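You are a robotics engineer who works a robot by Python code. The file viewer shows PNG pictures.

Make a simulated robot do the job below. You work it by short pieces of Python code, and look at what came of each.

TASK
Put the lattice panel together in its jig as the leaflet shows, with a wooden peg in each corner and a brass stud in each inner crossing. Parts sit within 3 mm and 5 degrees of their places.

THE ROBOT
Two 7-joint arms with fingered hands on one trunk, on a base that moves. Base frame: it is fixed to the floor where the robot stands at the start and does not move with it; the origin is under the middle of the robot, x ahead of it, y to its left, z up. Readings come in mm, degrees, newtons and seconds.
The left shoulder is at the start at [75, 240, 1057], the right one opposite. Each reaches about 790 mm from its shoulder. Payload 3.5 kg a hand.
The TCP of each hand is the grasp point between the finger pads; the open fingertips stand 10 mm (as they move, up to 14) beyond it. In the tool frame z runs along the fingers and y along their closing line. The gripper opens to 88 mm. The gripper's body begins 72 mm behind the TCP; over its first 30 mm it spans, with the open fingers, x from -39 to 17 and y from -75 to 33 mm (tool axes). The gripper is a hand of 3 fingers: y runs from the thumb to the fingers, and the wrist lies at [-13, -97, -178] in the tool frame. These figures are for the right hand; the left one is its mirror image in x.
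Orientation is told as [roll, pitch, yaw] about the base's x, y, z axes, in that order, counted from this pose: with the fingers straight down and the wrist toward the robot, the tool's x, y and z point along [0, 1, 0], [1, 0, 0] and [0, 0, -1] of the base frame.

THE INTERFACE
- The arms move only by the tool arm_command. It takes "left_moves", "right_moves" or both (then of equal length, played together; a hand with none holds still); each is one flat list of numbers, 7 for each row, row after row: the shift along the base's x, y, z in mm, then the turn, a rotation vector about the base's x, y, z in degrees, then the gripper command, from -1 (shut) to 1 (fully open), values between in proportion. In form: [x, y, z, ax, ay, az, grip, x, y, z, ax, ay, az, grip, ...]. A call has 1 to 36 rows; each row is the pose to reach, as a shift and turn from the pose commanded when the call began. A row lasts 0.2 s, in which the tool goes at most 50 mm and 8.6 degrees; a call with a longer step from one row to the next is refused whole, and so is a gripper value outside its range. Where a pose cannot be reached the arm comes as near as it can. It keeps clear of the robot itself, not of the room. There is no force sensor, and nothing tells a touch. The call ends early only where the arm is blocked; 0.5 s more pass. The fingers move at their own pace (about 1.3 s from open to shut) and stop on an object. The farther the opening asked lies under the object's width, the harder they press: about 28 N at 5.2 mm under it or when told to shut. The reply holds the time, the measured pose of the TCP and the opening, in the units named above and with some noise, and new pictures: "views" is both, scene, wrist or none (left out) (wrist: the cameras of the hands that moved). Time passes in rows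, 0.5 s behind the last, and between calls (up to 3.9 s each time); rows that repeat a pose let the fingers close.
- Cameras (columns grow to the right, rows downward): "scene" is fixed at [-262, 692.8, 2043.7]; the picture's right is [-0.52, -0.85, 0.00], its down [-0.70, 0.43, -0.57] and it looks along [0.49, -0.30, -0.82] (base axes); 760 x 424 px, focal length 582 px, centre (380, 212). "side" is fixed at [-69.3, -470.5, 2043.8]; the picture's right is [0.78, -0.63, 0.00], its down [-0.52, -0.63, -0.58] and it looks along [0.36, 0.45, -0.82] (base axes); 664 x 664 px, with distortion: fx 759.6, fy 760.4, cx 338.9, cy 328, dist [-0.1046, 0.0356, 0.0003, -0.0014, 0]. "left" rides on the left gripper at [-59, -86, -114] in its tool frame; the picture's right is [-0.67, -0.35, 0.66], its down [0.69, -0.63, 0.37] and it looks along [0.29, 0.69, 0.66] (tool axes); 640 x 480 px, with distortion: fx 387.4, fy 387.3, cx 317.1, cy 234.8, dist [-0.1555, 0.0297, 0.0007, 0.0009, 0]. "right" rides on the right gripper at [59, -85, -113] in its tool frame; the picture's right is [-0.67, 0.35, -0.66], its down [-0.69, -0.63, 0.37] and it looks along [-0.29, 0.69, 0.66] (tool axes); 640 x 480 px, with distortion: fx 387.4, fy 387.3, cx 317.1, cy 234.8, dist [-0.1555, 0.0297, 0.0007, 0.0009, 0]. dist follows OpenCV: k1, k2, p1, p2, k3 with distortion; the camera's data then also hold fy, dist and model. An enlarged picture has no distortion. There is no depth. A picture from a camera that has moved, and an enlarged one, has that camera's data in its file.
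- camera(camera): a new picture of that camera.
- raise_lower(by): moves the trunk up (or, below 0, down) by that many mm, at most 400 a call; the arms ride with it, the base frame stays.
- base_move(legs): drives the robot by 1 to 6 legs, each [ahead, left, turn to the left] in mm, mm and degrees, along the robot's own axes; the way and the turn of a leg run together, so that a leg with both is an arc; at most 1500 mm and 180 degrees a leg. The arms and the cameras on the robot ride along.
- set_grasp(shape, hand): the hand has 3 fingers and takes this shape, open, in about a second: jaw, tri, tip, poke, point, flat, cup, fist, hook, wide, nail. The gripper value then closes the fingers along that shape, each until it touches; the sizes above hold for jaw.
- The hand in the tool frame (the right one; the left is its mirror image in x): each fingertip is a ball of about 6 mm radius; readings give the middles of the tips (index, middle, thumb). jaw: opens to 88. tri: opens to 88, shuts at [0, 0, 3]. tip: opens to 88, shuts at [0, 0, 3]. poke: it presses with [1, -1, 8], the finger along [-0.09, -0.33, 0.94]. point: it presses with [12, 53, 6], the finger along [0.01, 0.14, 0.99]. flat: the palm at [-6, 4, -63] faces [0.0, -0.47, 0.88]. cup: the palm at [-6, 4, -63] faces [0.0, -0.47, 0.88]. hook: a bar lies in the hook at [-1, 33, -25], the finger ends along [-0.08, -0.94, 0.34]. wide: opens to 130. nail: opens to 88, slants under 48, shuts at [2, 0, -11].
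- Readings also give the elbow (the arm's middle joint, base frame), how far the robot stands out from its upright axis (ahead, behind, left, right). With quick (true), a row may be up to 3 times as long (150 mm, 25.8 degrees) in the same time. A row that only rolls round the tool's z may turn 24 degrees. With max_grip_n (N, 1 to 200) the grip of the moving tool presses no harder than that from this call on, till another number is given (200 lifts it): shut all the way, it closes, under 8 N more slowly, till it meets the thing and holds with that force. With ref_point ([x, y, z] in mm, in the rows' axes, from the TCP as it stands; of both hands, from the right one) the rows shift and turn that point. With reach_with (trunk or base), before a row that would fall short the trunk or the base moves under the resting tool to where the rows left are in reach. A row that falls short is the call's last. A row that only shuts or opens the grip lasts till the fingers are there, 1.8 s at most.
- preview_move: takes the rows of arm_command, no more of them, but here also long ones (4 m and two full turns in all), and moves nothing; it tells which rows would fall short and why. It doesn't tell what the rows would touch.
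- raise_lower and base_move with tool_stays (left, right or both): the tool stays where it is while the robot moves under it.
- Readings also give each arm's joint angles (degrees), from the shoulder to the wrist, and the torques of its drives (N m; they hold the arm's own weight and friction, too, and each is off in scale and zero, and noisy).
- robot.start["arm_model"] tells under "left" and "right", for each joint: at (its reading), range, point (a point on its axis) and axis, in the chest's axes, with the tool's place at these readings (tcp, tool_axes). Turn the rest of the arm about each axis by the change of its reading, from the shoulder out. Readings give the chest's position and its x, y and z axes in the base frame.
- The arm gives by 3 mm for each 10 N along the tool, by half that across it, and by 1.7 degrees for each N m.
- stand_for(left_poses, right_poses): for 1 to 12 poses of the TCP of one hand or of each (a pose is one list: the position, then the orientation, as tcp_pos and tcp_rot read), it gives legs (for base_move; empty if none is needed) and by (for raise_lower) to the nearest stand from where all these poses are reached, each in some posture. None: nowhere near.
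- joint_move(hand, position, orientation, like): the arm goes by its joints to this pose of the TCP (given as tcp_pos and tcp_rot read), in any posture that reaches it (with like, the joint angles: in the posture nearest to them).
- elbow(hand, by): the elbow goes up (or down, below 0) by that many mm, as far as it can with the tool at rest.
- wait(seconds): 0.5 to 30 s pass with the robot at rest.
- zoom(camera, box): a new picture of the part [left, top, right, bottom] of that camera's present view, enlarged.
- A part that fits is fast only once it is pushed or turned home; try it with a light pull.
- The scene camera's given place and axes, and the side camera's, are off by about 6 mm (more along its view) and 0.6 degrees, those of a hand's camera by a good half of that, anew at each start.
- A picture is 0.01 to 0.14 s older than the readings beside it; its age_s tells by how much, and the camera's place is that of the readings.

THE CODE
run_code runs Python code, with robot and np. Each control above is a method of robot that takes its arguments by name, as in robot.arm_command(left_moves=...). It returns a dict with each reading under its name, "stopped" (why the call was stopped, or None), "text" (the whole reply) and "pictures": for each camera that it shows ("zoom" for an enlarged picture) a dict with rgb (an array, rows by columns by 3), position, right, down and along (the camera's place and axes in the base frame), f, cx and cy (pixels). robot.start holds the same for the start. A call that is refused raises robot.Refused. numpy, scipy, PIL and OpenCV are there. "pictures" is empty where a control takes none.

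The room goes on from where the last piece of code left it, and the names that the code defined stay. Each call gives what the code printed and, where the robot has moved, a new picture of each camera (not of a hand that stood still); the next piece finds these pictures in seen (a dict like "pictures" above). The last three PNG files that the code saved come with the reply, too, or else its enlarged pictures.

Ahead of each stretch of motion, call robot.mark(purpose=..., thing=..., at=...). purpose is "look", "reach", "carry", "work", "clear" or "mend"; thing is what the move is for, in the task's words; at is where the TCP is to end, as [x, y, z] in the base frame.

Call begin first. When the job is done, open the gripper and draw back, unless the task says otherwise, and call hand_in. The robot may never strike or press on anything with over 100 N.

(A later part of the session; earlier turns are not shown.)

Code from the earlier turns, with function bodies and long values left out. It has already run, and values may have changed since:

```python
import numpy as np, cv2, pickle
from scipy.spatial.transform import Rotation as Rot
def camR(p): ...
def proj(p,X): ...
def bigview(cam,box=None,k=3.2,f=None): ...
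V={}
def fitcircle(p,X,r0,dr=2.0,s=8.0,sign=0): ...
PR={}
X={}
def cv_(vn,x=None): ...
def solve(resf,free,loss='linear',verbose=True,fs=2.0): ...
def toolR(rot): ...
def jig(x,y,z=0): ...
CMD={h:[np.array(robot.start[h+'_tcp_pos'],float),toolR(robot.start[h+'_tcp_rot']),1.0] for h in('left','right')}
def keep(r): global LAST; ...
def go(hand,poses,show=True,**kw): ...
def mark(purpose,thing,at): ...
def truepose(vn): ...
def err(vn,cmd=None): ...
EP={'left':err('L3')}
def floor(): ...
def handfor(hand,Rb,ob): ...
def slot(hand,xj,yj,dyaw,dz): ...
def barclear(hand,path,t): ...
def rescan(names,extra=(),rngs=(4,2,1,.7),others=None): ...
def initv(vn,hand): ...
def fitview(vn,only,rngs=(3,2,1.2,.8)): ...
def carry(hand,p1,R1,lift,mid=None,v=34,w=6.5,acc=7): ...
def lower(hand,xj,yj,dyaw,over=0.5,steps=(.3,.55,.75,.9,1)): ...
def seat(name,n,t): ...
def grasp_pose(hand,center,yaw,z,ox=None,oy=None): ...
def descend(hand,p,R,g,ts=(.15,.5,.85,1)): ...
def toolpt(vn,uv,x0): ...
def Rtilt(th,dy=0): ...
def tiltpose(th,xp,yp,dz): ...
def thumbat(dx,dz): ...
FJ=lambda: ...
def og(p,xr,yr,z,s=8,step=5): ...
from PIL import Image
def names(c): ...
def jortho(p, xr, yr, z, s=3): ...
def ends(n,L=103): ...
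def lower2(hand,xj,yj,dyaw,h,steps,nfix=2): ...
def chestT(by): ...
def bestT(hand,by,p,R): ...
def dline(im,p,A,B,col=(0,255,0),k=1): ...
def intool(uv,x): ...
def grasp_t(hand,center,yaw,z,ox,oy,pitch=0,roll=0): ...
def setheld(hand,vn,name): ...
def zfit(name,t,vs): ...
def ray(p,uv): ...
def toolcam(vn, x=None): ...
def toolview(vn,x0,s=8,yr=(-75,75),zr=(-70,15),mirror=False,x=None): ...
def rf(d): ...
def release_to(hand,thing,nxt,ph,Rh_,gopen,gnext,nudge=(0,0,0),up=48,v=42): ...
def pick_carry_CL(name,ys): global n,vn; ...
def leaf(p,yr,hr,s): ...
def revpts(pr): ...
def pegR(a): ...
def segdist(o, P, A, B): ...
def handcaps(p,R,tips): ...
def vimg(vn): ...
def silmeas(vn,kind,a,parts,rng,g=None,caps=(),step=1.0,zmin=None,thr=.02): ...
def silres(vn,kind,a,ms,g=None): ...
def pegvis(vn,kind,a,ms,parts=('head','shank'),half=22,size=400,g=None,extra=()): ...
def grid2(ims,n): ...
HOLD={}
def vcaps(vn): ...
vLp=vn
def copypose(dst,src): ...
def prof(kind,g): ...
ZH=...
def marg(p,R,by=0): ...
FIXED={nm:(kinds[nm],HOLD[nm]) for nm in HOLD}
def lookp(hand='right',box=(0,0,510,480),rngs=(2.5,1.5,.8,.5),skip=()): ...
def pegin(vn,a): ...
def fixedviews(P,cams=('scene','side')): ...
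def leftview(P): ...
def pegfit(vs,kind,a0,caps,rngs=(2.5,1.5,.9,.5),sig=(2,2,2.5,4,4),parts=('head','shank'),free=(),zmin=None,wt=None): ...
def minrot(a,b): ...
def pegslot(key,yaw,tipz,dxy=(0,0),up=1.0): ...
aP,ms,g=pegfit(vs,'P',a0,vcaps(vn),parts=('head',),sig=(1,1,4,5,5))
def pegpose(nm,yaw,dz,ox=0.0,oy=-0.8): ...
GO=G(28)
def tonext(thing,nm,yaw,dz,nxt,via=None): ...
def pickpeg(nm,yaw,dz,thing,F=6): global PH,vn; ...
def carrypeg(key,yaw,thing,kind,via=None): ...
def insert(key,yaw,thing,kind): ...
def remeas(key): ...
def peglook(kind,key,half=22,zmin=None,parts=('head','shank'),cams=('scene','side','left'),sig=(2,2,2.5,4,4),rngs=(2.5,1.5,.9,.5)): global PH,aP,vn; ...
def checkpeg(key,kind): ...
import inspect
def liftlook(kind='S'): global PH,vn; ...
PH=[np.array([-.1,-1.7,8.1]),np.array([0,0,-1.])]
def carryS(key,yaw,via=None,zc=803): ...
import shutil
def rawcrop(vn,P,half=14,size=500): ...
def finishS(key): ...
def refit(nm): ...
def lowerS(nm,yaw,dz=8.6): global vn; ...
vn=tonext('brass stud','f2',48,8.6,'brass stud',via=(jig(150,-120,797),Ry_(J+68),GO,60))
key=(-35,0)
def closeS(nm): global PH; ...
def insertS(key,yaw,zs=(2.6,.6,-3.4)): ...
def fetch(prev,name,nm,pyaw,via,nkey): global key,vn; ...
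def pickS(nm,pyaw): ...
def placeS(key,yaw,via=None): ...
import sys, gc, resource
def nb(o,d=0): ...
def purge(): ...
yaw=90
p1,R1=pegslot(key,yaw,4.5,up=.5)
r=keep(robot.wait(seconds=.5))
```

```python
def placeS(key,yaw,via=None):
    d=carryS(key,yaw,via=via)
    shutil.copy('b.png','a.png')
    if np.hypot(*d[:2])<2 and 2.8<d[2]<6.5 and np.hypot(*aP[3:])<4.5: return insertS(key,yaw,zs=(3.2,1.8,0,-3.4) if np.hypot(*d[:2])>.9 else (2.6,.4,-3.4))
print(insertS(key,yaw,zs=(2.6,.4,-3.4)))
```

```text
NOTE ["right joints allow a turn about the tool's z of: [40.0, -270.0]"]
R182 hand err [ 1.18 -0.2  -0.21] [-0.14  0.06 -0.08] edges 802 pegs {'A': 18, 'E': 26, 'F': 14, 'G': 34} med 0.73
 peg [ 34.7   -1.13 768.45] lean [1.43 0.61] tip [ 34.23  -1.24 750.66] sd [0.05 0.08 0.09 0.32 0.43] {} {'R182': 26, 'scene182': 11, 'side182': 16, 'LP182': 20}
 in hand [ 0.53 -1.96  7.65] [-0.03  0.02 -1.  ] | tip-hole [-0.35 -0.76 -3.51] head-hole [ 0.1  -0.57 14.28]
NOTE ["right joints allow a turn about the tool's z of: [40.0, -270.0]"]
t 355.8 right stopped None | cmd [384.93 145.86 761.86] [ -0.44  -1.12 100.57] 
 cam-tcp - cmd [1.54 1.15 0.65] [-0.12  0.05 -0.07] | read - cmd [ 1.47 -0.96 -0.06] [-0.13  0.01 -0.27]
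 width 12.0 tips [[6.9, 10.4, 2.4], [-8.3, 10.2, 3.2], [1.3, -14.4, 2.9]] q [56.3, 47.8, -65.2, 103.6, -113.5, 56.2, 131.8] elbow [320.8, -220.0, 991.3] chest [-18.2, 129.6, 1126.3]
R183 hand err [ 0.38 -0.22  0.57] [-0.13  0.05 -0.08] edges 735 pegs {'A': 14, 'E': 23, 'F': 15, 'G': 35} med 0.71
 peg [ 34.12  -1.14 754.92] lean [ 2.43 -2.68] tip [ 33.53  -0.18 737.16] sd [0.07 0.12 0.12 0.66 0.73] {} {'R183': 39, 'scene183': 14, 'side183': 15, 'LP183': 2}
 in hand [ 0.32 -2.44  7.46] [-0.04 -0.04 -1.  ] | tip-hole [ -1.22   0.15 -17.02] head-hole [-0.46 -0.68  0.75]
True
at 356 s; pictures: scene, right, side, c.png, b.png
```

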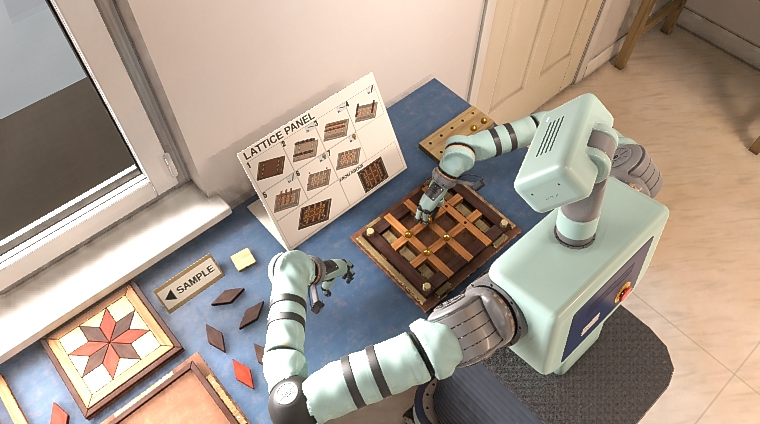

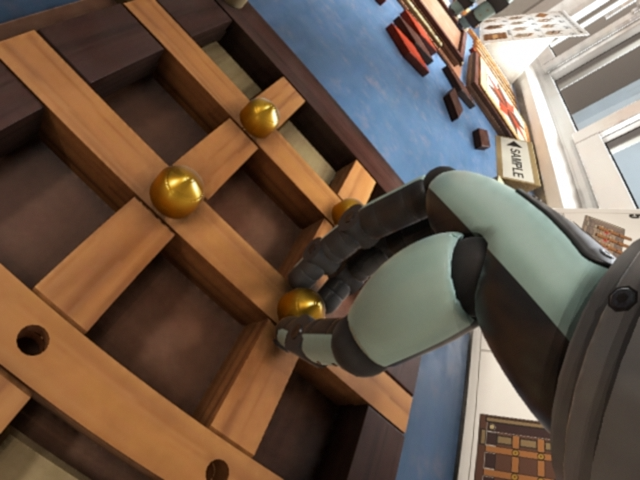

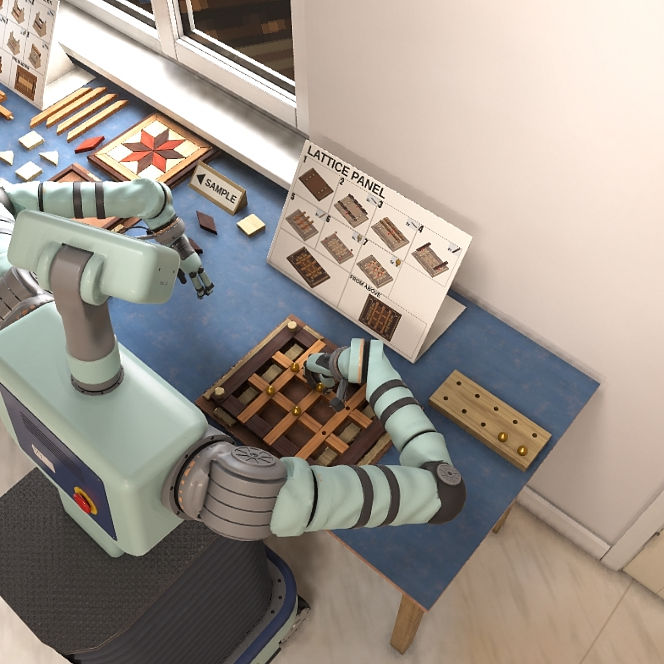

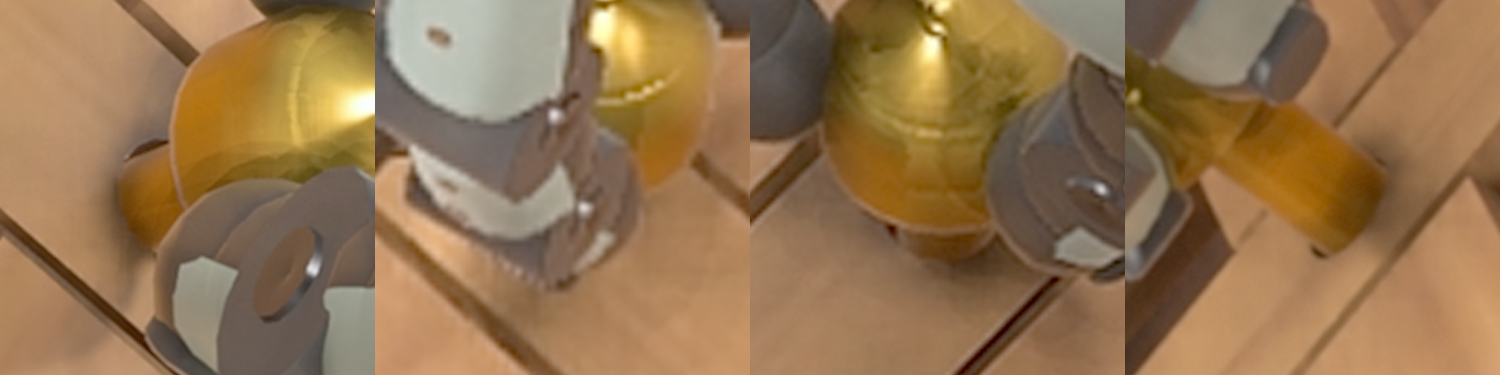

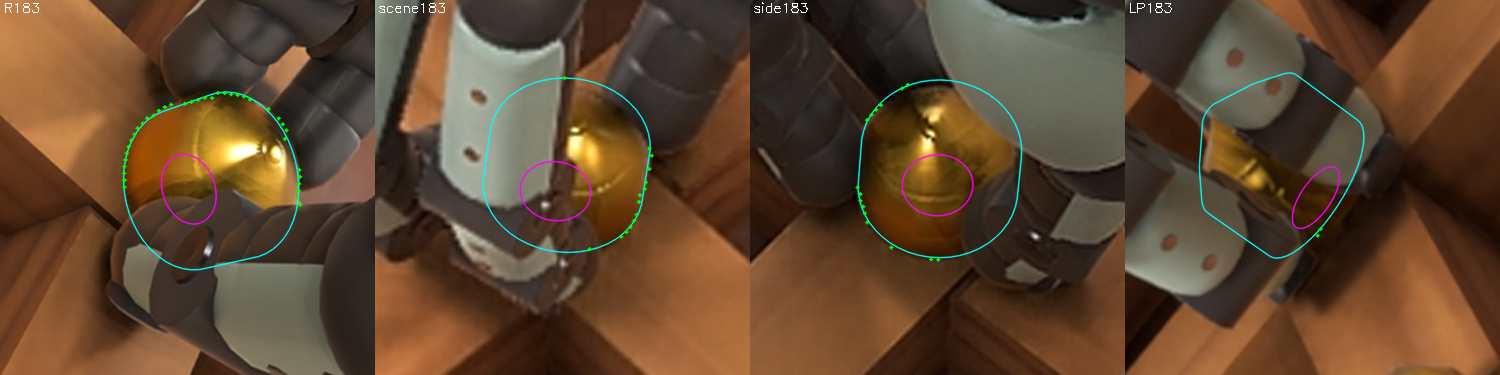

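```python
purge()
a=fetch((35,0),'H','n3',47,None,(-35,-70))
```

```text
NOTE ["right joints allow a turn about the tool's z of: [40.0, -270.0]"]
every row is in reach 16
NOTE ["right joints allow a turn about the tool's z of: [30.0, -40.0]"]
t 361.4 right stopped None | cmd [ 590.58 -157.03  767.72] [-0.03 -0.14 57.36] 
 cam-tcp - cmd [ 2.87 -1.38  1.38] [ 0.01 -0.15  0.26] | read - cmd [ 1.82 -2.57  0.78] [-0.09 -0.26  0.14]
 width 26.5 tips [[7.6, 20.0, 4.2], [-8.2, 19.6, 3.8], [0.4, -20.9, 2.7]] q [47.4, 65.4, -47.7, 65.6, -85.1, 56.3, 108.8] elbow [279.5, -303.2, 1032.9] chest [-18.8, 129.7, 1126.2]
R184 hand err [ 0.67 -2.4   0.21] [-0.09 -0.15  0.18] edges 36 pegs {'n3': 26, 'n4': 38} med 0.73
peg in tool [ 0.43  1.77 24.21]
 peg [ 34.5   -1.06 753.79] lean [-1.88  0.14] tip [ 35.07  -1.21 736.  ] sd [0.07 0.08 0.07 0.67 0.76] {} {'scene185': 47, 'side185': 43, 'LP185': 60}
 seated? (35, 0) [-0.1  -0.53 -0.38]
 hole scene186 [-0.12 -0.22] 4.18 0.036 True
 hole side186 [-0.1  -0.58] 4.26 0.02 True
at 361 s; pictures: scene, right, side, b.png
```

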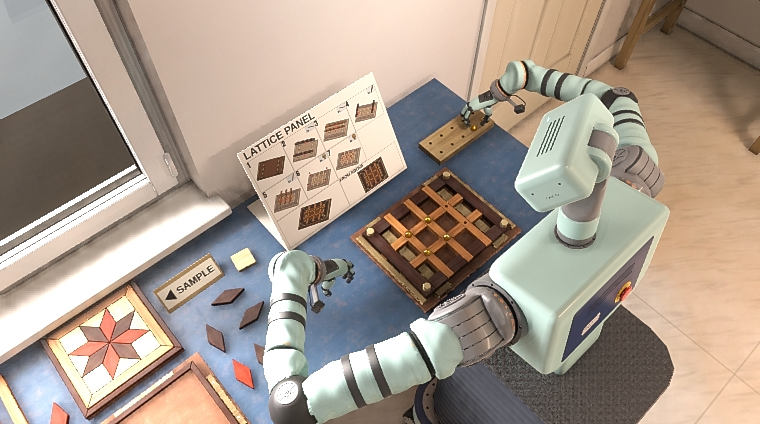

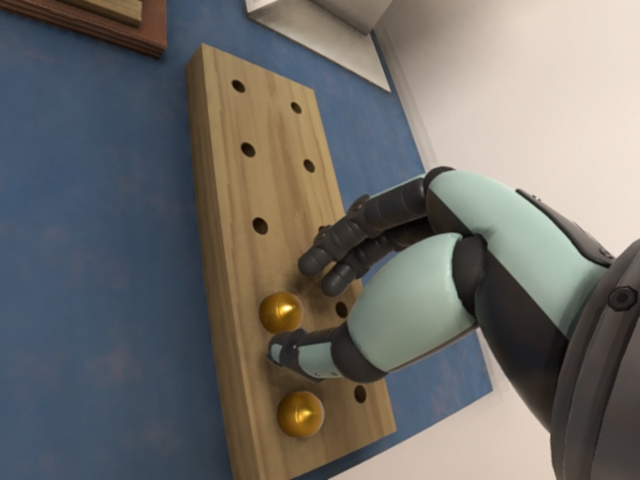

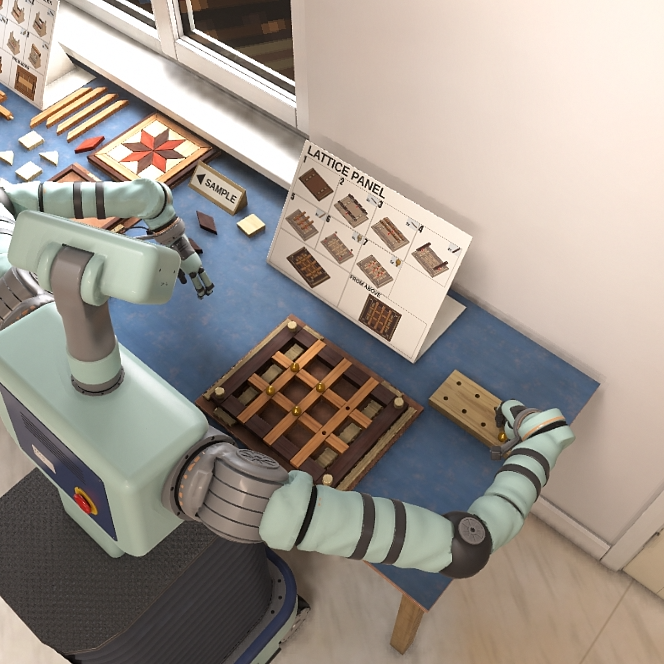

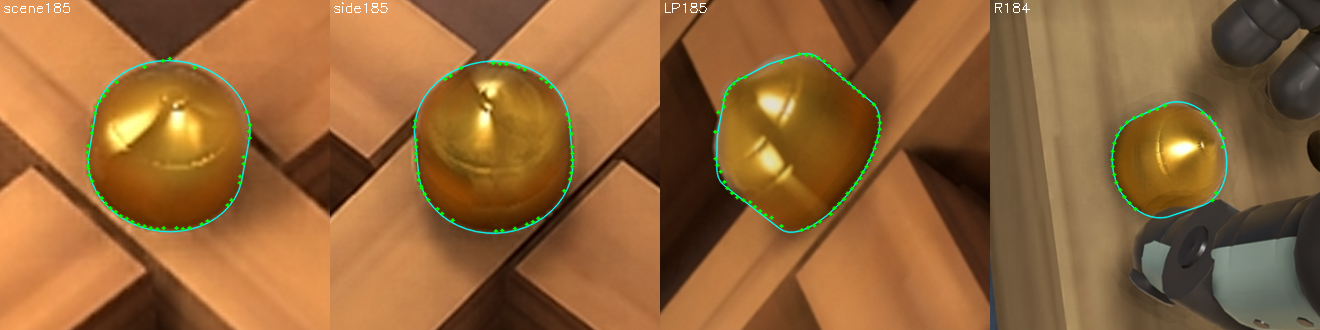

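```python
EP['right']=(np.array([1.0,-1.2,.1]),np.array([-.05,0,.1]))
print(pickS('n3',47))
```

```text
NOTE ["right joints allow a turn about the tool's z of: [20.0, -30.0]"]
t 362.4 right stopped None | cmd [ 591.59 -155.49  752.22] [ 0.03 -0.04 57.41] 
 cam-tcp - cmd [ 1.78 -0.14  0.4 ] [ 0.04 -0.27  0.21] | read - cmd [1.41 0.79 0.78] [-0.04 -0.36  0.09]
 width 26.5 tips [[7.6, 20.0, 4.2], [-8.2, 19.6, 3.8], [0.4, -20.9, 2.7]] q [47.0, 63.3, -47.9, 63.3, -85.0, 55.4, 107.4] elbow [279.4, -296.9, 1020.4] chest [-18.8, 129.7, 1126.2]
R187 hand err [ 0.67 -0.84  0.07] [ 0.01 -0.27  0.13] edges 16 pegs {'n3': 28, 'n4': 37} med 0.52
in tool [-0.44 -1.36  8.56]
NOTE ["right joints allow a turn about the tool's z of: [20.0, -30.0]"]
NOTE ["right joints allow a turn about the tool's z of: [30.0, -40.0]"]
t 365.0 right stopped None | cmd [ 591.59 -155.49  780.22] [ 0.03 -0.04 57.41] 
 cam-tcp - cmd [ 1.84 -1.55  1.79] [0.25 0.06 0.2 ] | read - cmd [ 1.41 -1.11  1.58] [0.2  0.2  0.09]
 width 11.0 tips [[8.6, 10.8, 3.2], [-7.8, 11.7, 3.4], [-0.6, -12.9, 3.0]] q [48.5, 66.6, -48.0, 66.8, -85.3, 57.4, 110.2] elbow [280.0, -306.2, 1040.6] chest [-18.6, 129.7, 1126.2]
R188 hand err [ 0.79 -0.68  0.97] [0.06 0.06 0.04] edges 81 pegs {'n4': 42} med 0.68
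 peg [ 182.9  -334.64  773.33] lean [ 0.89 -1.2 ] tip [ 182.7  -334.22  755.53] sd [0.1  0.06 0.12 0.27 0.25] {} {'R188': 40, 'scene188': 25, 'side188': 23, 'LP188': 0}
[array([-0.86, -1.  ,  7.85]), array([-0.02, -0.01, -1.  ])]
True
at 365 s; pictures: scene, right, side, a.png
```

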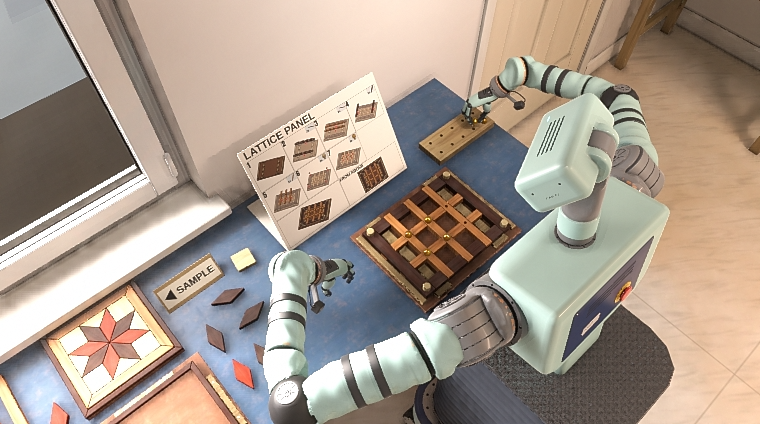

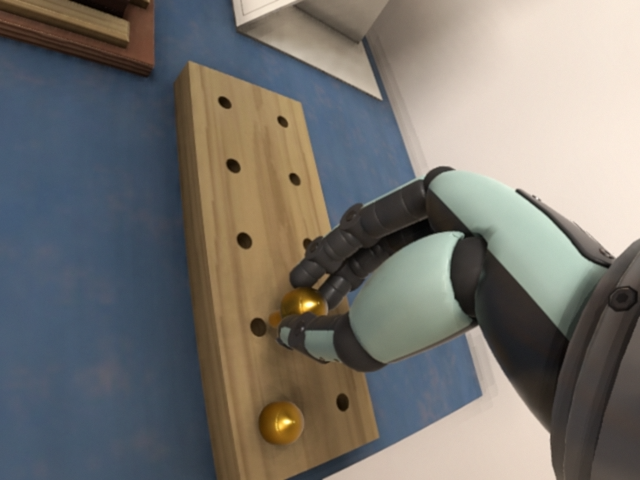

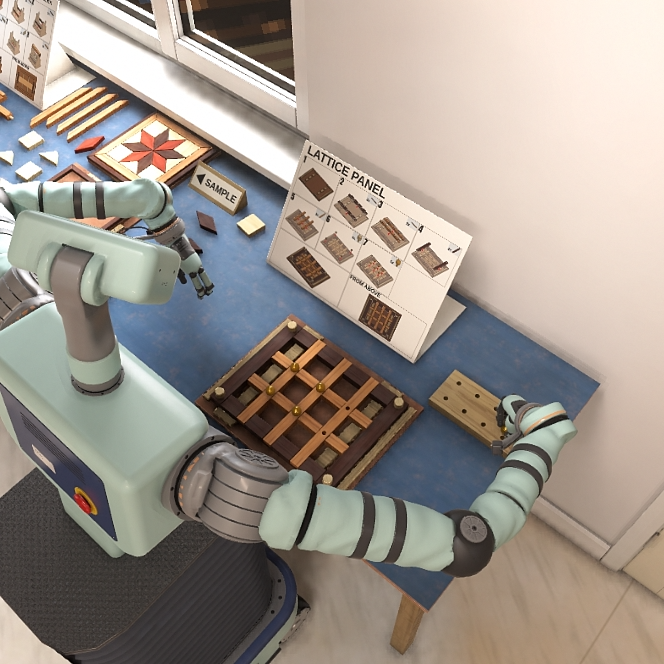

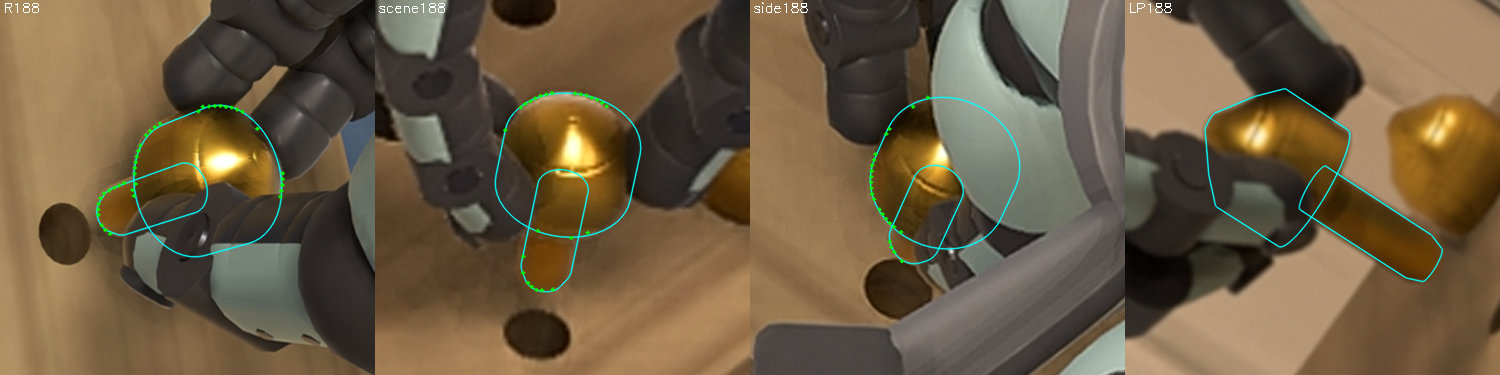

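```python
purge()
yaw=100; print(placeS(key,yaw))
```

```text
every row is in reach 14
NOTE ["right joints allow a turn about the tool's z of: [50.0, -240.0]"]
t 368.4 right stopped None | cmd [328.1   62.94 783.71] [ -0.75   0.22 110.51] 
 cam-tcp - cmd [2.54 1.76 0.45] [0.06 0.22 0.2 ] | read - cmd [1.4  1.46 0.59] [0.12 0.32 0.19]
 width 11.3 tips [[8.6, 10.8, 3.2], [-7.8, 11.7, 3.4], [1.3, -13.1, 2.4]] q [49.5, 62.9, -62.1, 120.1, -108.4, 59.8, 119.8] elbow [285.0, -289.2, 1020.3] chest [-19.2, 130.2, 1126.2]
R189 hand err [0.37 1.32 0.54] [-0.1   0.41  0.2 ] edges 908 pegs {'A': 31, 'B': 46, 'E': 8} med 0.81
 hole in hand view [0.1 0.5] 4.31 0.048
 peg [-35.46 -68.71 775.55] lean [0.94 1.32] tip [-35.82 -69.06 757.76] sd [0.04 0.07 0.08 0.24 0.34] {} {'R189': 32, 'scene189': 9, 'side189': 20, 'LP189': 37}
 in hand [-1.04  0.08  8.71] [-0.03  0.01 -1.  ] | tip-hole [-1.05  1.08  3.59] head-hole [-0.76  1.49 21.38]
NOTE ["right joints allow a turn about the tool's z of: [50.0, -240.0]"]
R190 hand err [0.44 0.69 1.31] [-0.36 -0.03 -0.09] edges 947 pegs {'A': 24, 'B': 42, 'E': 13} med 0.9
 peg [-34.8  -70.26 769.19] lean [0.74 1.14] tip [-35.09 -70.56 751.39] sd [0.05 0.09 0.09 0.28 0.43] {} {'R190': 24, 'scene190': 5, 'side190': 12, 'LP190': 28}
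 in hand [-0.85  0.27  8.86] [-0.04  0.01 -1.  ] | tip-hole [-0.06 -0.26 -2.78] head-hole [ 0.17  0.09 15.02]
NOTE ["right joints allow a turn about the tool's z of: [50.0, -240.0]"]
t 371.3 right stopped None | cmd [328.87  61.44 761.5 ] [ -1.43  -0.39 110.32] 
 cam-tcp - cmd [2.   1.24 0.87] [-0.27 -0.1  -0.16] | read - cmd [ 1.33 -1.24  1.5 ] [-0.34 -0.2  -0.12]
 width 8.8 tips [[8.6, 10.8, 3.2], [-7.8, 11.7, 3.4], [1.3, -13.1, 2.4]] q [47.0, 62.0, -62.8, 118.0, -109.7, 57.1, 118.5] elbow [277.5, -291.8, 1010.8] chest [-19.0, 129.2, 1127.4]
R191 hand err [0.73 0.11 1.81] [-0.33 -0.12 -0.07] edges 912 pegs {'A': 29, 'B': 47, 'E': 16} med 0.84
 peg [-35.25 -72.41 756.38] lean [ 1.63 -1.21] tip [-35.68 -71.95 738.59] sd [0.07 0.17 0.15 0.68 0.81] {} {'R191': 30, 'scene191': 2, 'side191': 13, 'LP191': 3}
 in hand [-0.11 -1.12  6.93] [-0.04 -0.03 -1.  ] | tip-hole [ -0.39  -1.74 -15.58] head-hole [ 0.12 -2.11  2.21]
False
at 371 s; pictures: scene, right, side, a.png, c.png, b.png
```

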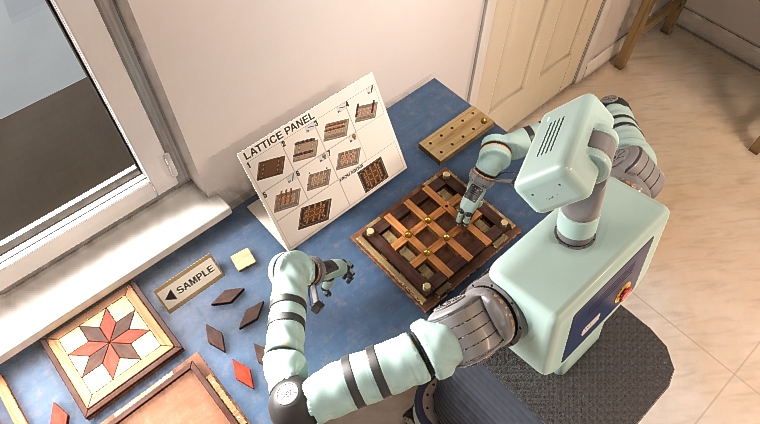

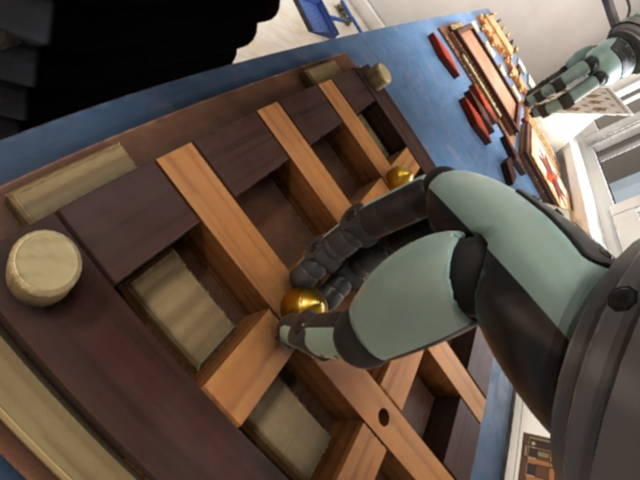

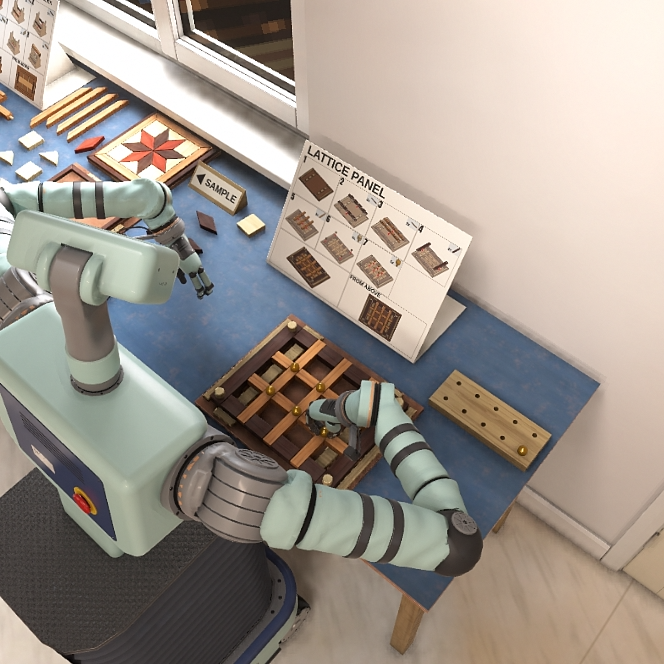

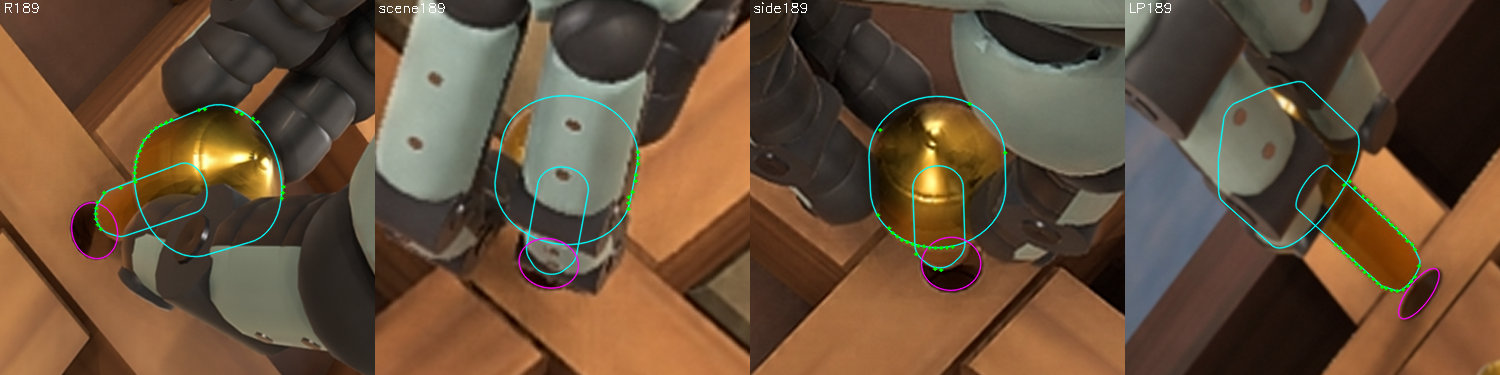

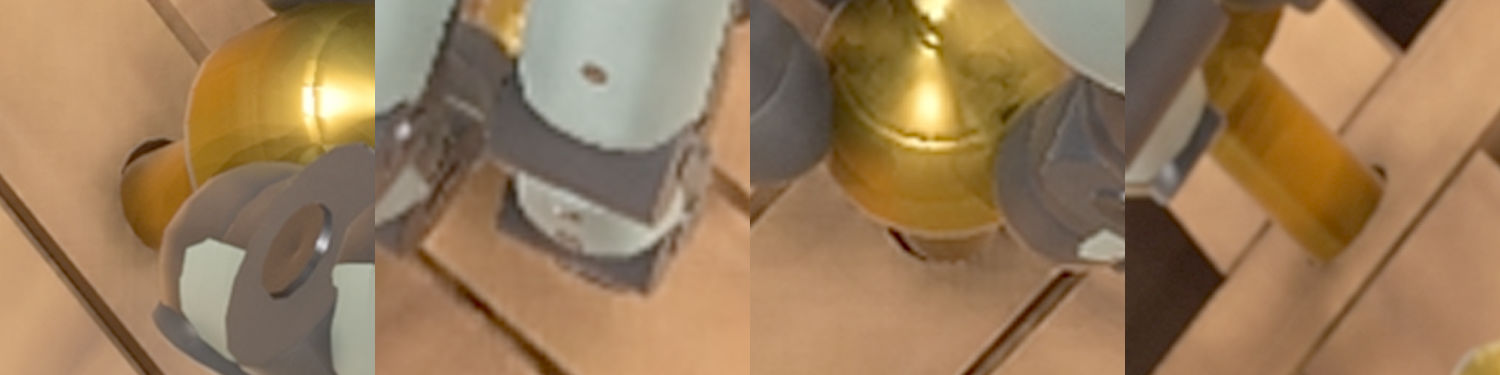

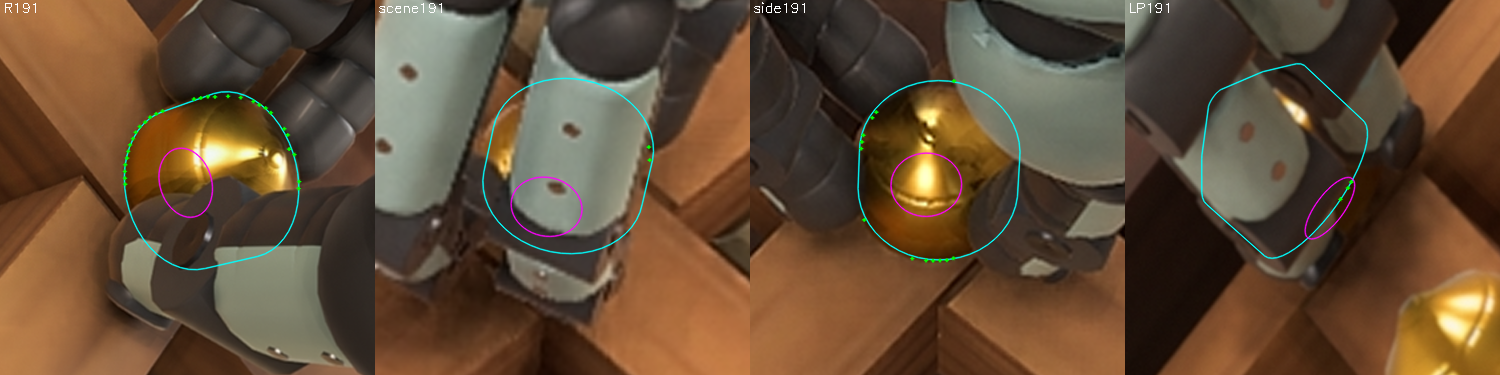

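```python
purge()
a=fetch((-35,-70),'I','n4',44,None,(35,-70))
```

```text
NOTE ["right joints allow a turn about the tool's z of: [50.0, -240.0]"]
every row is in reach 16
NOTE ["right joints allow a turn about the tool's z of: [20.0, -30.0]"]
t 377.1 right stopped None | cmd [ 598.86 -201.28  767.72] [-0.02 -0.14 54.36] 
 cam-tcp - cmd [2.34 0.41 0.16] [-0.2  -0.04  0.25] | read - cmd [ 1.24 -0.52 -0.62] [-0.24  0.08  0.14]
 width 27.2 tips [[8.1, 20.4, 4.4], [-8.0, 18.9, 3.7], [0.5, -21.2, 2.3]] q [47.2, 65.6, -46.5, 58.2, -82.2, 59.1, 102.6] elbow [278.3, -304.6, 1034.3] chest [-18.4, 128.9, 1127.3]
R192 hand err [-1.06 -0.93  2.34] [-0.22 -0.02  0.25] edges 0 pegs {'n4': 27} med 0.42
peg in tool [-1.72  1.63 26.35]
 peg [-34.58 -70.79 753.63] lean [-0.91 -2.07] tip [-34.18 -70.21 735.84] sd [0.06 0.08 0.07 0.7  0.78] {} {'scene193': 35, 'side193': 40, 'LP193': 61}
 seated? (-35, -70) [ 0.48 -0.39 -0.55]
 hole scene194 [-0.11 -0.41] 4.17 0.049 True
 hole side194 [-0.08 -0.72] 4.27 0.03 True
at 377 s; pictures: scene, right, side, b.png
```

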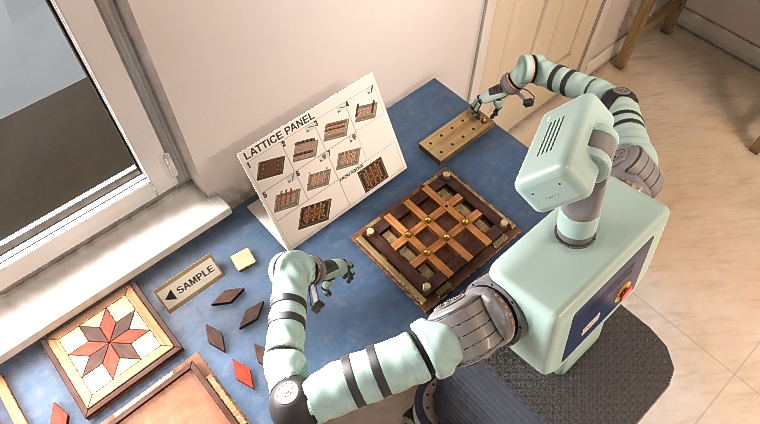

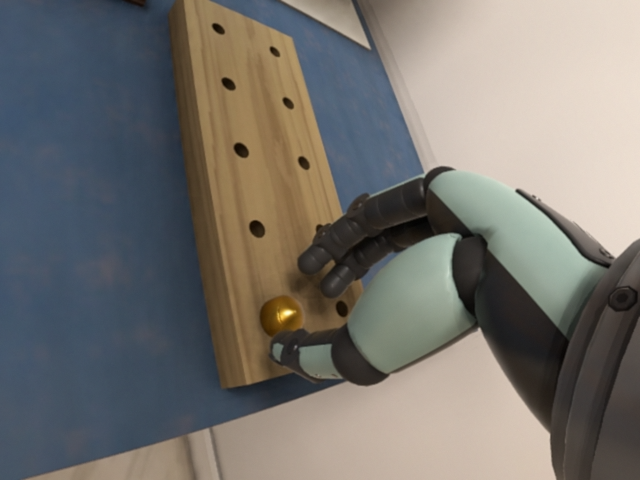

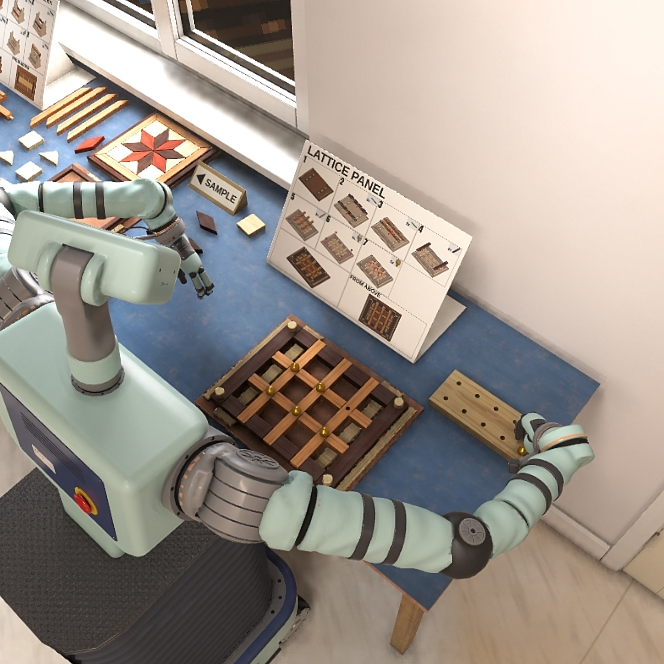

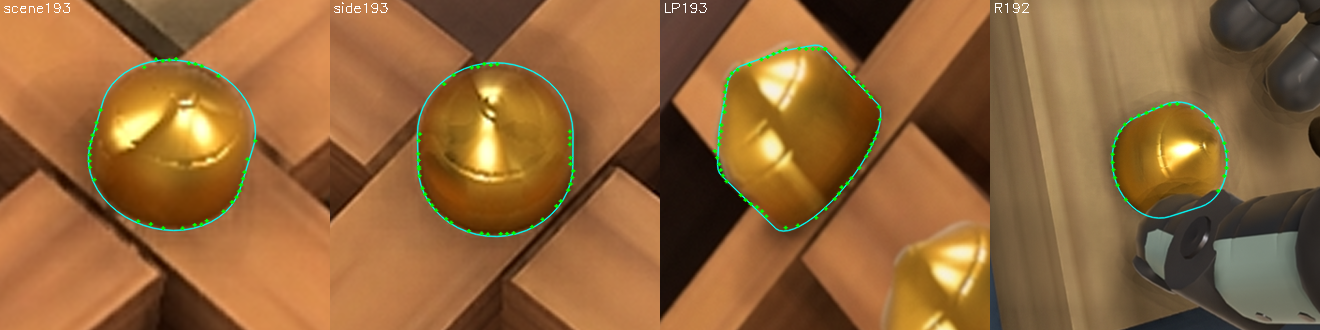

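```python
def holefix(vn,names=('n0','n1','n2','n3','f0','f1','f2','f4')):
    k='v_'+vn
    for it in range(2):
        c=cv_(vn); obs={}
        for nm in names:
            P=np.r_[HOLD[nm][:2],ZH] if nm!='f1' else np.r_[jig(227.25,-244.8,0)[:2],ZH]
            q=proj(c,P); H_,W_=V[vn]['rgb'].shape[:2]
            if not(60<q[0]<W_-60 and 60<q[1]<H_-60): continue
            try: f=fitcircle(c,P,4.2,dr=2.5 if it==0 else 1.2,sign=1)
            except Exception as e: continue
            good=abs(f[1]-4.25)<.35 and f[2]<.15
            if it==1: print(' ',nm,(f[0]-P)[:2].round(2),round(f[1],2),round(f[2],3),good)
            if good: obs[nm]=(P,proj(c,np.r_[f[0][:2],ZH]))
        ms=V[vn]['ms']
        def f(x):
            sv=X[k]; X[k]=x[k]; c=cv_(vn)
            r=[silres(vn,*FIXED[nm],m)/.3 for nm,m in ms.items() if nm in FIXED]
            r+=[(proj(c,P)-q)/(c['f']/((P-c['position'])@np.array(c['along'])))/.12 for P,q in obs.values()]
            X[k]=sv; return np.concatenate(r+[np.zeros(1)])
        solve(f,[k],'cauchy',False,fs=3)
    EP['right']=err(vn); print(vn,'hand err',*EP['right'],len(obs),np.median(np.abs(f(X))).round(2))
X['v_'+vn][:3]=camR(V[vn])@(CMD['right'][0]+[.8,0,0]-truepose(vn)[0])+X['v_'+vn][:3]; PR['v_'+vn]=X['v_'+vn].copy()
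holefix(vn); print(pegin(vn,HOLD['n4'])[0])
Image.fromarray(pegvis(vn,'S',HOLD['n4'],V[vn]['ms'].get('n4',[]),['head'],half=30,size=400)).save('a.png')
```

```text
n0 [-0.09  0.11] 4.6 0.054 False
  n1 [-0.07  0.19] 4.65 0.052 False
  n2 [-0.03  0.16] 4.67 0.022 False
  n3 [0.09 0.17] 4.71 0.018 False
  f0 [-0.    0.11] 4.55 0.047 True
  f1 [0.04 0.14] 4.6 0.059 True
  f2 [0.12 0.18] 4.65 0.046 False
  f4 [0.3  0.16] 4.69 0.015 False
R192 hand err [ 0.9   0.02 -0.25] [-0.37 -0.02  0.18] 2 0.44
[-0.64 -0.24 23.75]
at 377 s; pictures: a.png
```

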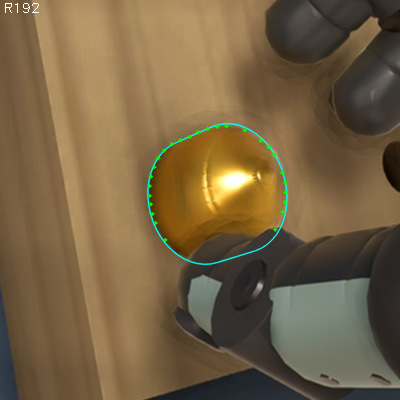

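```python
src=inspect.getsource(holefix).replace('4.25','4.65').replace('P,4.2,','P,4.65,'); exec(src)
purge()
EP['right']=(np.array([1.0,-.2,0.]),np.array([-.15,0,.15]))
pg,Rg=pegpose('n4',44,8.6,oy=-1.2)
mark('reach','brass stud',pg)
go('right',descend('right',pg,Rg,GO,ts=(.25,.65,.92,1)))
sv=EP['right']; vn=lookp()
X['v_'+vn][:3]+=camR(V[vn])@(CMD['right'][0]+sv[0]-truepose(vn)[0]); PR['v_'+vn]=X['v_'+vn].copy()
holefix(vn); q=pegin(vn,HOLD['n4'])[0]; print(q)
Image.fromarray(pegvis(vn,'S',HOLD['n4'],V[vn]['ms'].get('n4',[]),['head'],half=30,size=400)).save('b.png')
if abs(q[0]+.2)<1.0 and abs(q[1]+1.4)<1.3 and q[2]<8.95: closeS('n4')
```

```text
NOTE ["right joints allow a turn about the tool's z of: [20.0, -20.0]"]
t 378.1 right stopped None | cmd [ 599.89 -200.76  752.32] [ 0.09 -0.12 54.36] 
 cam-tcp - cmd [ 2.94 -0.24  0.74] [-0.23 -0.06  0.09] | read - cmd [ 1.11 -1.04 -0.02] [-0.29 -0.02  0.14]
 width 27.2 tips [[8.1, 20.4, 4.4], [-8.0, 18.9, 3.7], [0.5, -21.2, 2.3]] q [47.2, 63.4, -46.6, 55.0, -81.8, 58.8, 100.3] elbow [277.8, -295.9, 1023.5] chest [-18.3, 128.9, 1127.3]
R195 hand err [ 1.29 -0.4  -0.11] [-0.24 -0.05  0.08] edges 0 pegs {'n4': 22} med 0.51
  n0 [0.02 0.06] 4.6 0.063 True
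  n1 [-0.06  0.05] 4.63 0.039 True
  n2 [-0.13 -0.03] 4.66 0.038 True
  n3 [-0.11 -0.02] 4.7 0.011 True
  f0 [0.11 0.02] 4.57 0.069 True
  f1 [ 0.09 -0.04] 4.6 0.052 True
  f2 [ 0.01 -0.05] 4.65 0.023 True
  f4 [-0.18  0.07] 4.54 0.096 True
R195 hand err [ 1.15 -0.49  0.2 ] [-0.3  -0.12  0.15] 8 0.39
[ 0.32 -1.05  8.8 ]
NOTE ["right joints allow a turn about the tool's z of: [20.0, -20.0]"]
NOTE ["right joints allow a turn about the tool's z of: [20.0, -30.0]"]
t 380.7 right stopped None | cmd [ 599.89 -200.76  780.32] [ 0.09 -0.12 54.36] 
 cam-tcp - cmd [2.9  0.68 1.11] [-0.28 -0.06  0.16] | read - cmd [2.31 0.66 1.28] [-0.35 -0.1   0.14]
 width 10.8 tips [[8.3, 9.9, 3.2], [-6.8, 10.3, 3.8], [-0.2, -13.4, 2.2]] q [48.2, 66.9, -46.8, 59.5, -82.5, 59.8, 103.9] elbow [278.9, -307.4, 1042.4] chest [-18.4, 128.9, 1127.3]
R196 hand err [ 1.15 -0.49  0.2 ] [-0.28 -0.06  0.16] edges 0 pegs {} med 0.0
 peg [ 182.9  -379.75  771.22] lean [2.01 1.23] tip [ 182.22 -380.01  753.43] sd [0.1  0.06 0.14 0.27 0.31] {} {'R196': 32, 'scene196': 21, 'side196': 20, 'LP196': 0}
[array([-0.1 , -0.6 ,  9.29]), array([-0.02,  0.04, -1.  ])]
at 381 s; pictures: scene, right, side, b.png, a.png
```

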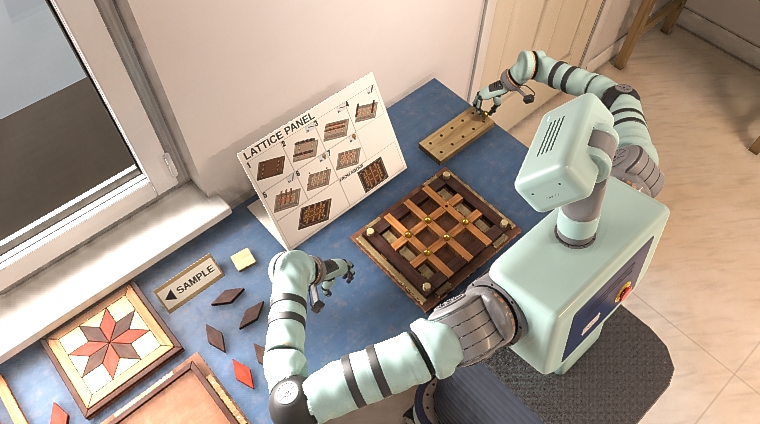

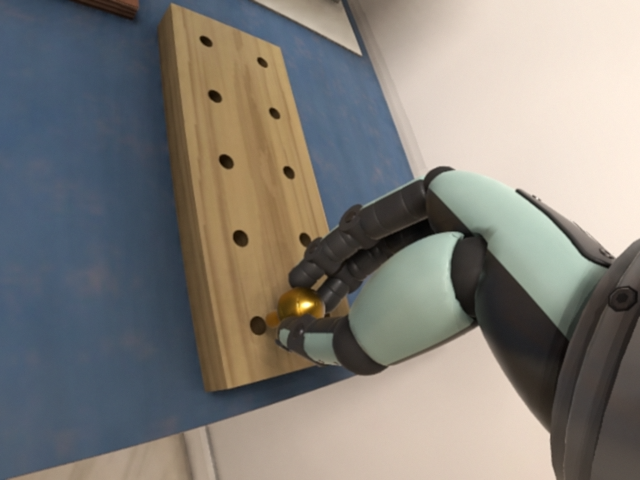

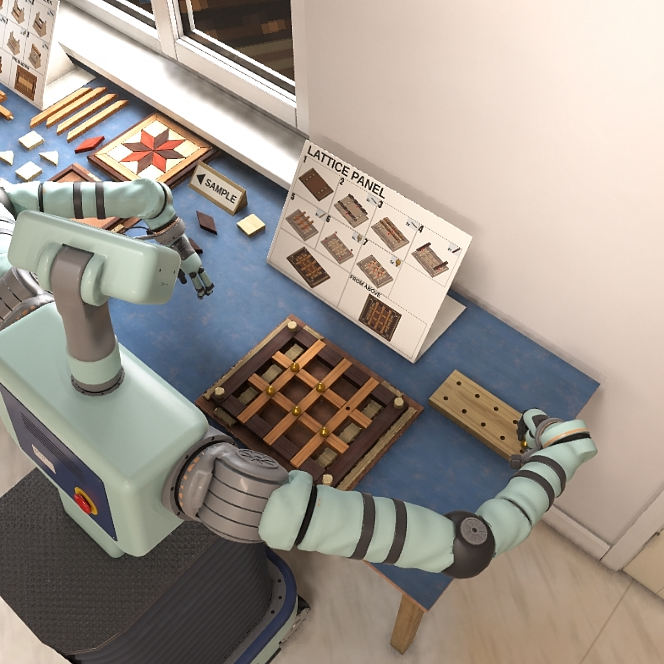

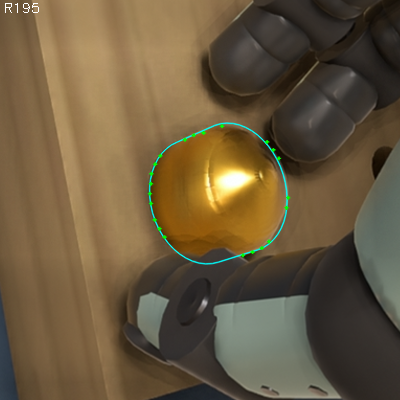

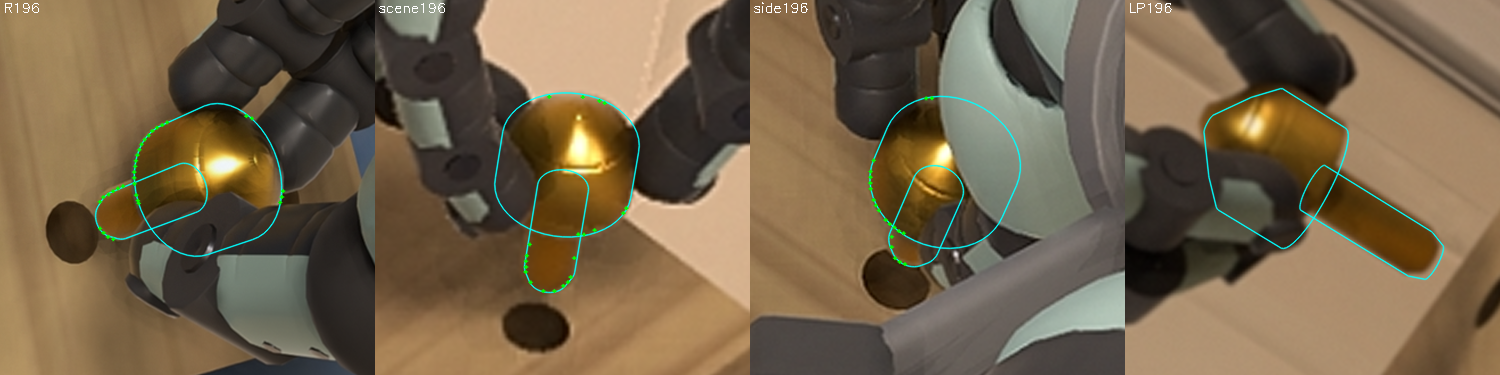

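```python
holefix(vn,names=('n0','n1','n2','n3','n4','f0','f1','f2','f3'))
pt,Rt=truepose(vn); ax=Rt@PH[1]
a0=np.r_[pt+Rt@PH[0],np.degrees(np.arcsin(ax[:2]))]
a,ms,g=pegfit([vn,'scene196','side196'],'S',a0,vcaps(vn))
PH=list(pegin(vn,a)); print(PH)
purge()
assert 7<PH[0][2]<9.6
yaw=88; print(placeS(key,yaw))
```

```text
n0 [-0.02  0.04] 4.59 0.042 True
  n1 [-0.01  0.02] 4.64 0.035 True
  n2 [-0.06 -0.06] 4.66 0.025 True
  n3 [ 0.02 -0.02] 4.68 0.028 True
  n4 [-0.01 -0.  ] 4.72 0.01 True
  f0 [0.04 0.04] 4.56 0.071 True
  f1 [ 0.05 -0.03] 4.6 0.044 True
  f2 [ 0.01 -0.03] 4.64 0.039 True
  f3 [-0.04  0.05] 4.62 0.04 True
R196 hand err [ 1.99  0.04 -0.72] [-0.36 -0.07  0.2 ] 9 0.21
 peg [ 183.18 -379.57  770.97] lean [2.14 1.11] tip [ 182.47 -379.79  753.19] sd [0.1  0.06 0.13 0.26 0.3 ] {} {'R196': 34, 'scene196': 21, 'side196': 23}
[array([ 0.22, -1.19,  8.63]), array([-0.02,  0.04, -1.  ])]
every row is in reach 14
NOTE ["right joints allow a turn about the tool's z of: [40.0, -250.0]"]
t 384.4 right stopped None | cmd [398.1   76.06 784.52] [-0.75 -1.04 98.52] 
 cam-tcp - cmd [ 2.34  1.61 -1.61] [ 0.09  0.23 -0.04] | read - cmd [ 1.4   0.64 -1.02] [ 0.02  0.25 -0.21]
 width 10.8 tips [[8.3, 9.9, 3.2], [-6.8, 10.3, 3.8], [-0.2, -13.4, 2.2]] q [52.2, 59.6, -60.1, 108.9, -105.9, 56.7, 124.9] elbow [294.6, -275.0, 1018.9] chest [-18.9, 127.9, 1125.7]
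R197 hand err [ 0.54  1.45 -0.4 ] [ 0.04  0.18 -0.09] edges 1056 pegs {'A': 8, 'E': 24, 'F': 22, 'G': 31, 'H': 21, 'I': 34} med 0.58
 hole in hand view [0.01 0.82] 4.34 0.041
 peg [ 34.67 -70.11 775.75] lean [0.96 1.8 ] tip [ 34.27 -70.61 757.96] sd [0.04 0.07 0.07 0.22 0.3 ] {} {'R197': 37, 'scene197': 8, 'side197': 27, 'LP197': 35}
 in hand [ 0.29 -1.22  8.34] [-0.03  0.05 -1.  ] | tip-hole [-0.7  -0.03  3.79] head-hole [-0.4   0.53 21.58]
NOTE ["right joints allow a turn about the tool's z of: [40.0, -250.0]"]
R198 hand err [ 1.33  0.8  -0.44] [-0.17  0.42 -0.16] edges 1028 pegs {'E': 26, 'F': 24, 'G': 31, 'H': 17, 'I': 36} med 0.61
 peg [ 35.76 -70.76 768.65] lean [2.46 1.06] tip [ 34.95 -70.95 750.87] sd [0.05 0.08 0.1  0.33 0.43] {} {'R198': 28, 'scene198': 13, 'side198': 16, 'LP198': 18}
 in hand [ 0.49 -1.61  8.21] [-0.06  0.04 -1.  ] | tip-hole [ 0.02 -0.24 -3.3 ] head-hole [ 0.79  0.09 14.48]
NOTE ["right joints allow a turn about the tool's z of: [40.0, -250.0]"]
t 386.7 right stopped None | cmd [398.13  75.75 762.67] [-1.24 -1.58 98.62] 
 cam-tcp - cmd [ 2.36 -0.66  0.21] [ 0.02 -0.17 -0.13] | read - cmd [ 1.07 -1.35  0.93] [ 0.04 -0.15 -0.12]
 width 10.8 tips [[8.3, 9.9, 3.2], [-6.8, 10.3, 3.8], [-0.2, -13.4, 2.2]] q [50.0, 58.3, -60.7, 106.9, -106.4, 54.2, 123.0] elbow [291.3, -276.5, 1010.6] chest [-19.0, 128.0, 1125.7]
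R199 hand err [0.66 0.41 0.34] [ 0.01 -0.15 -0.13] edges 941 pegs {'E': 27, 'F': 17, 'G': 28, 'H': 11, 'I': 32} med 0.57
 peg [ 34.3  -71.21 755.71] lean [ 2.21 -3.41] tip [ 33.82 -70.05 737.96] sd [0.08 0.14 0.13 0.69 0.74] {} {'R199': 38, 'scene199': 10, 'side199': 17, 'LP199': 1}
 in hand [ 0.8  -1.83  7.23] [-0.05 -0.04 -1.  ] | tip-hole [ -1.25   0.44 -16.22] head-hole [-0.56 -0.61  1.54]
True
at 387 s; pictures: scene, right, side, a.png, c.png, b.png
```

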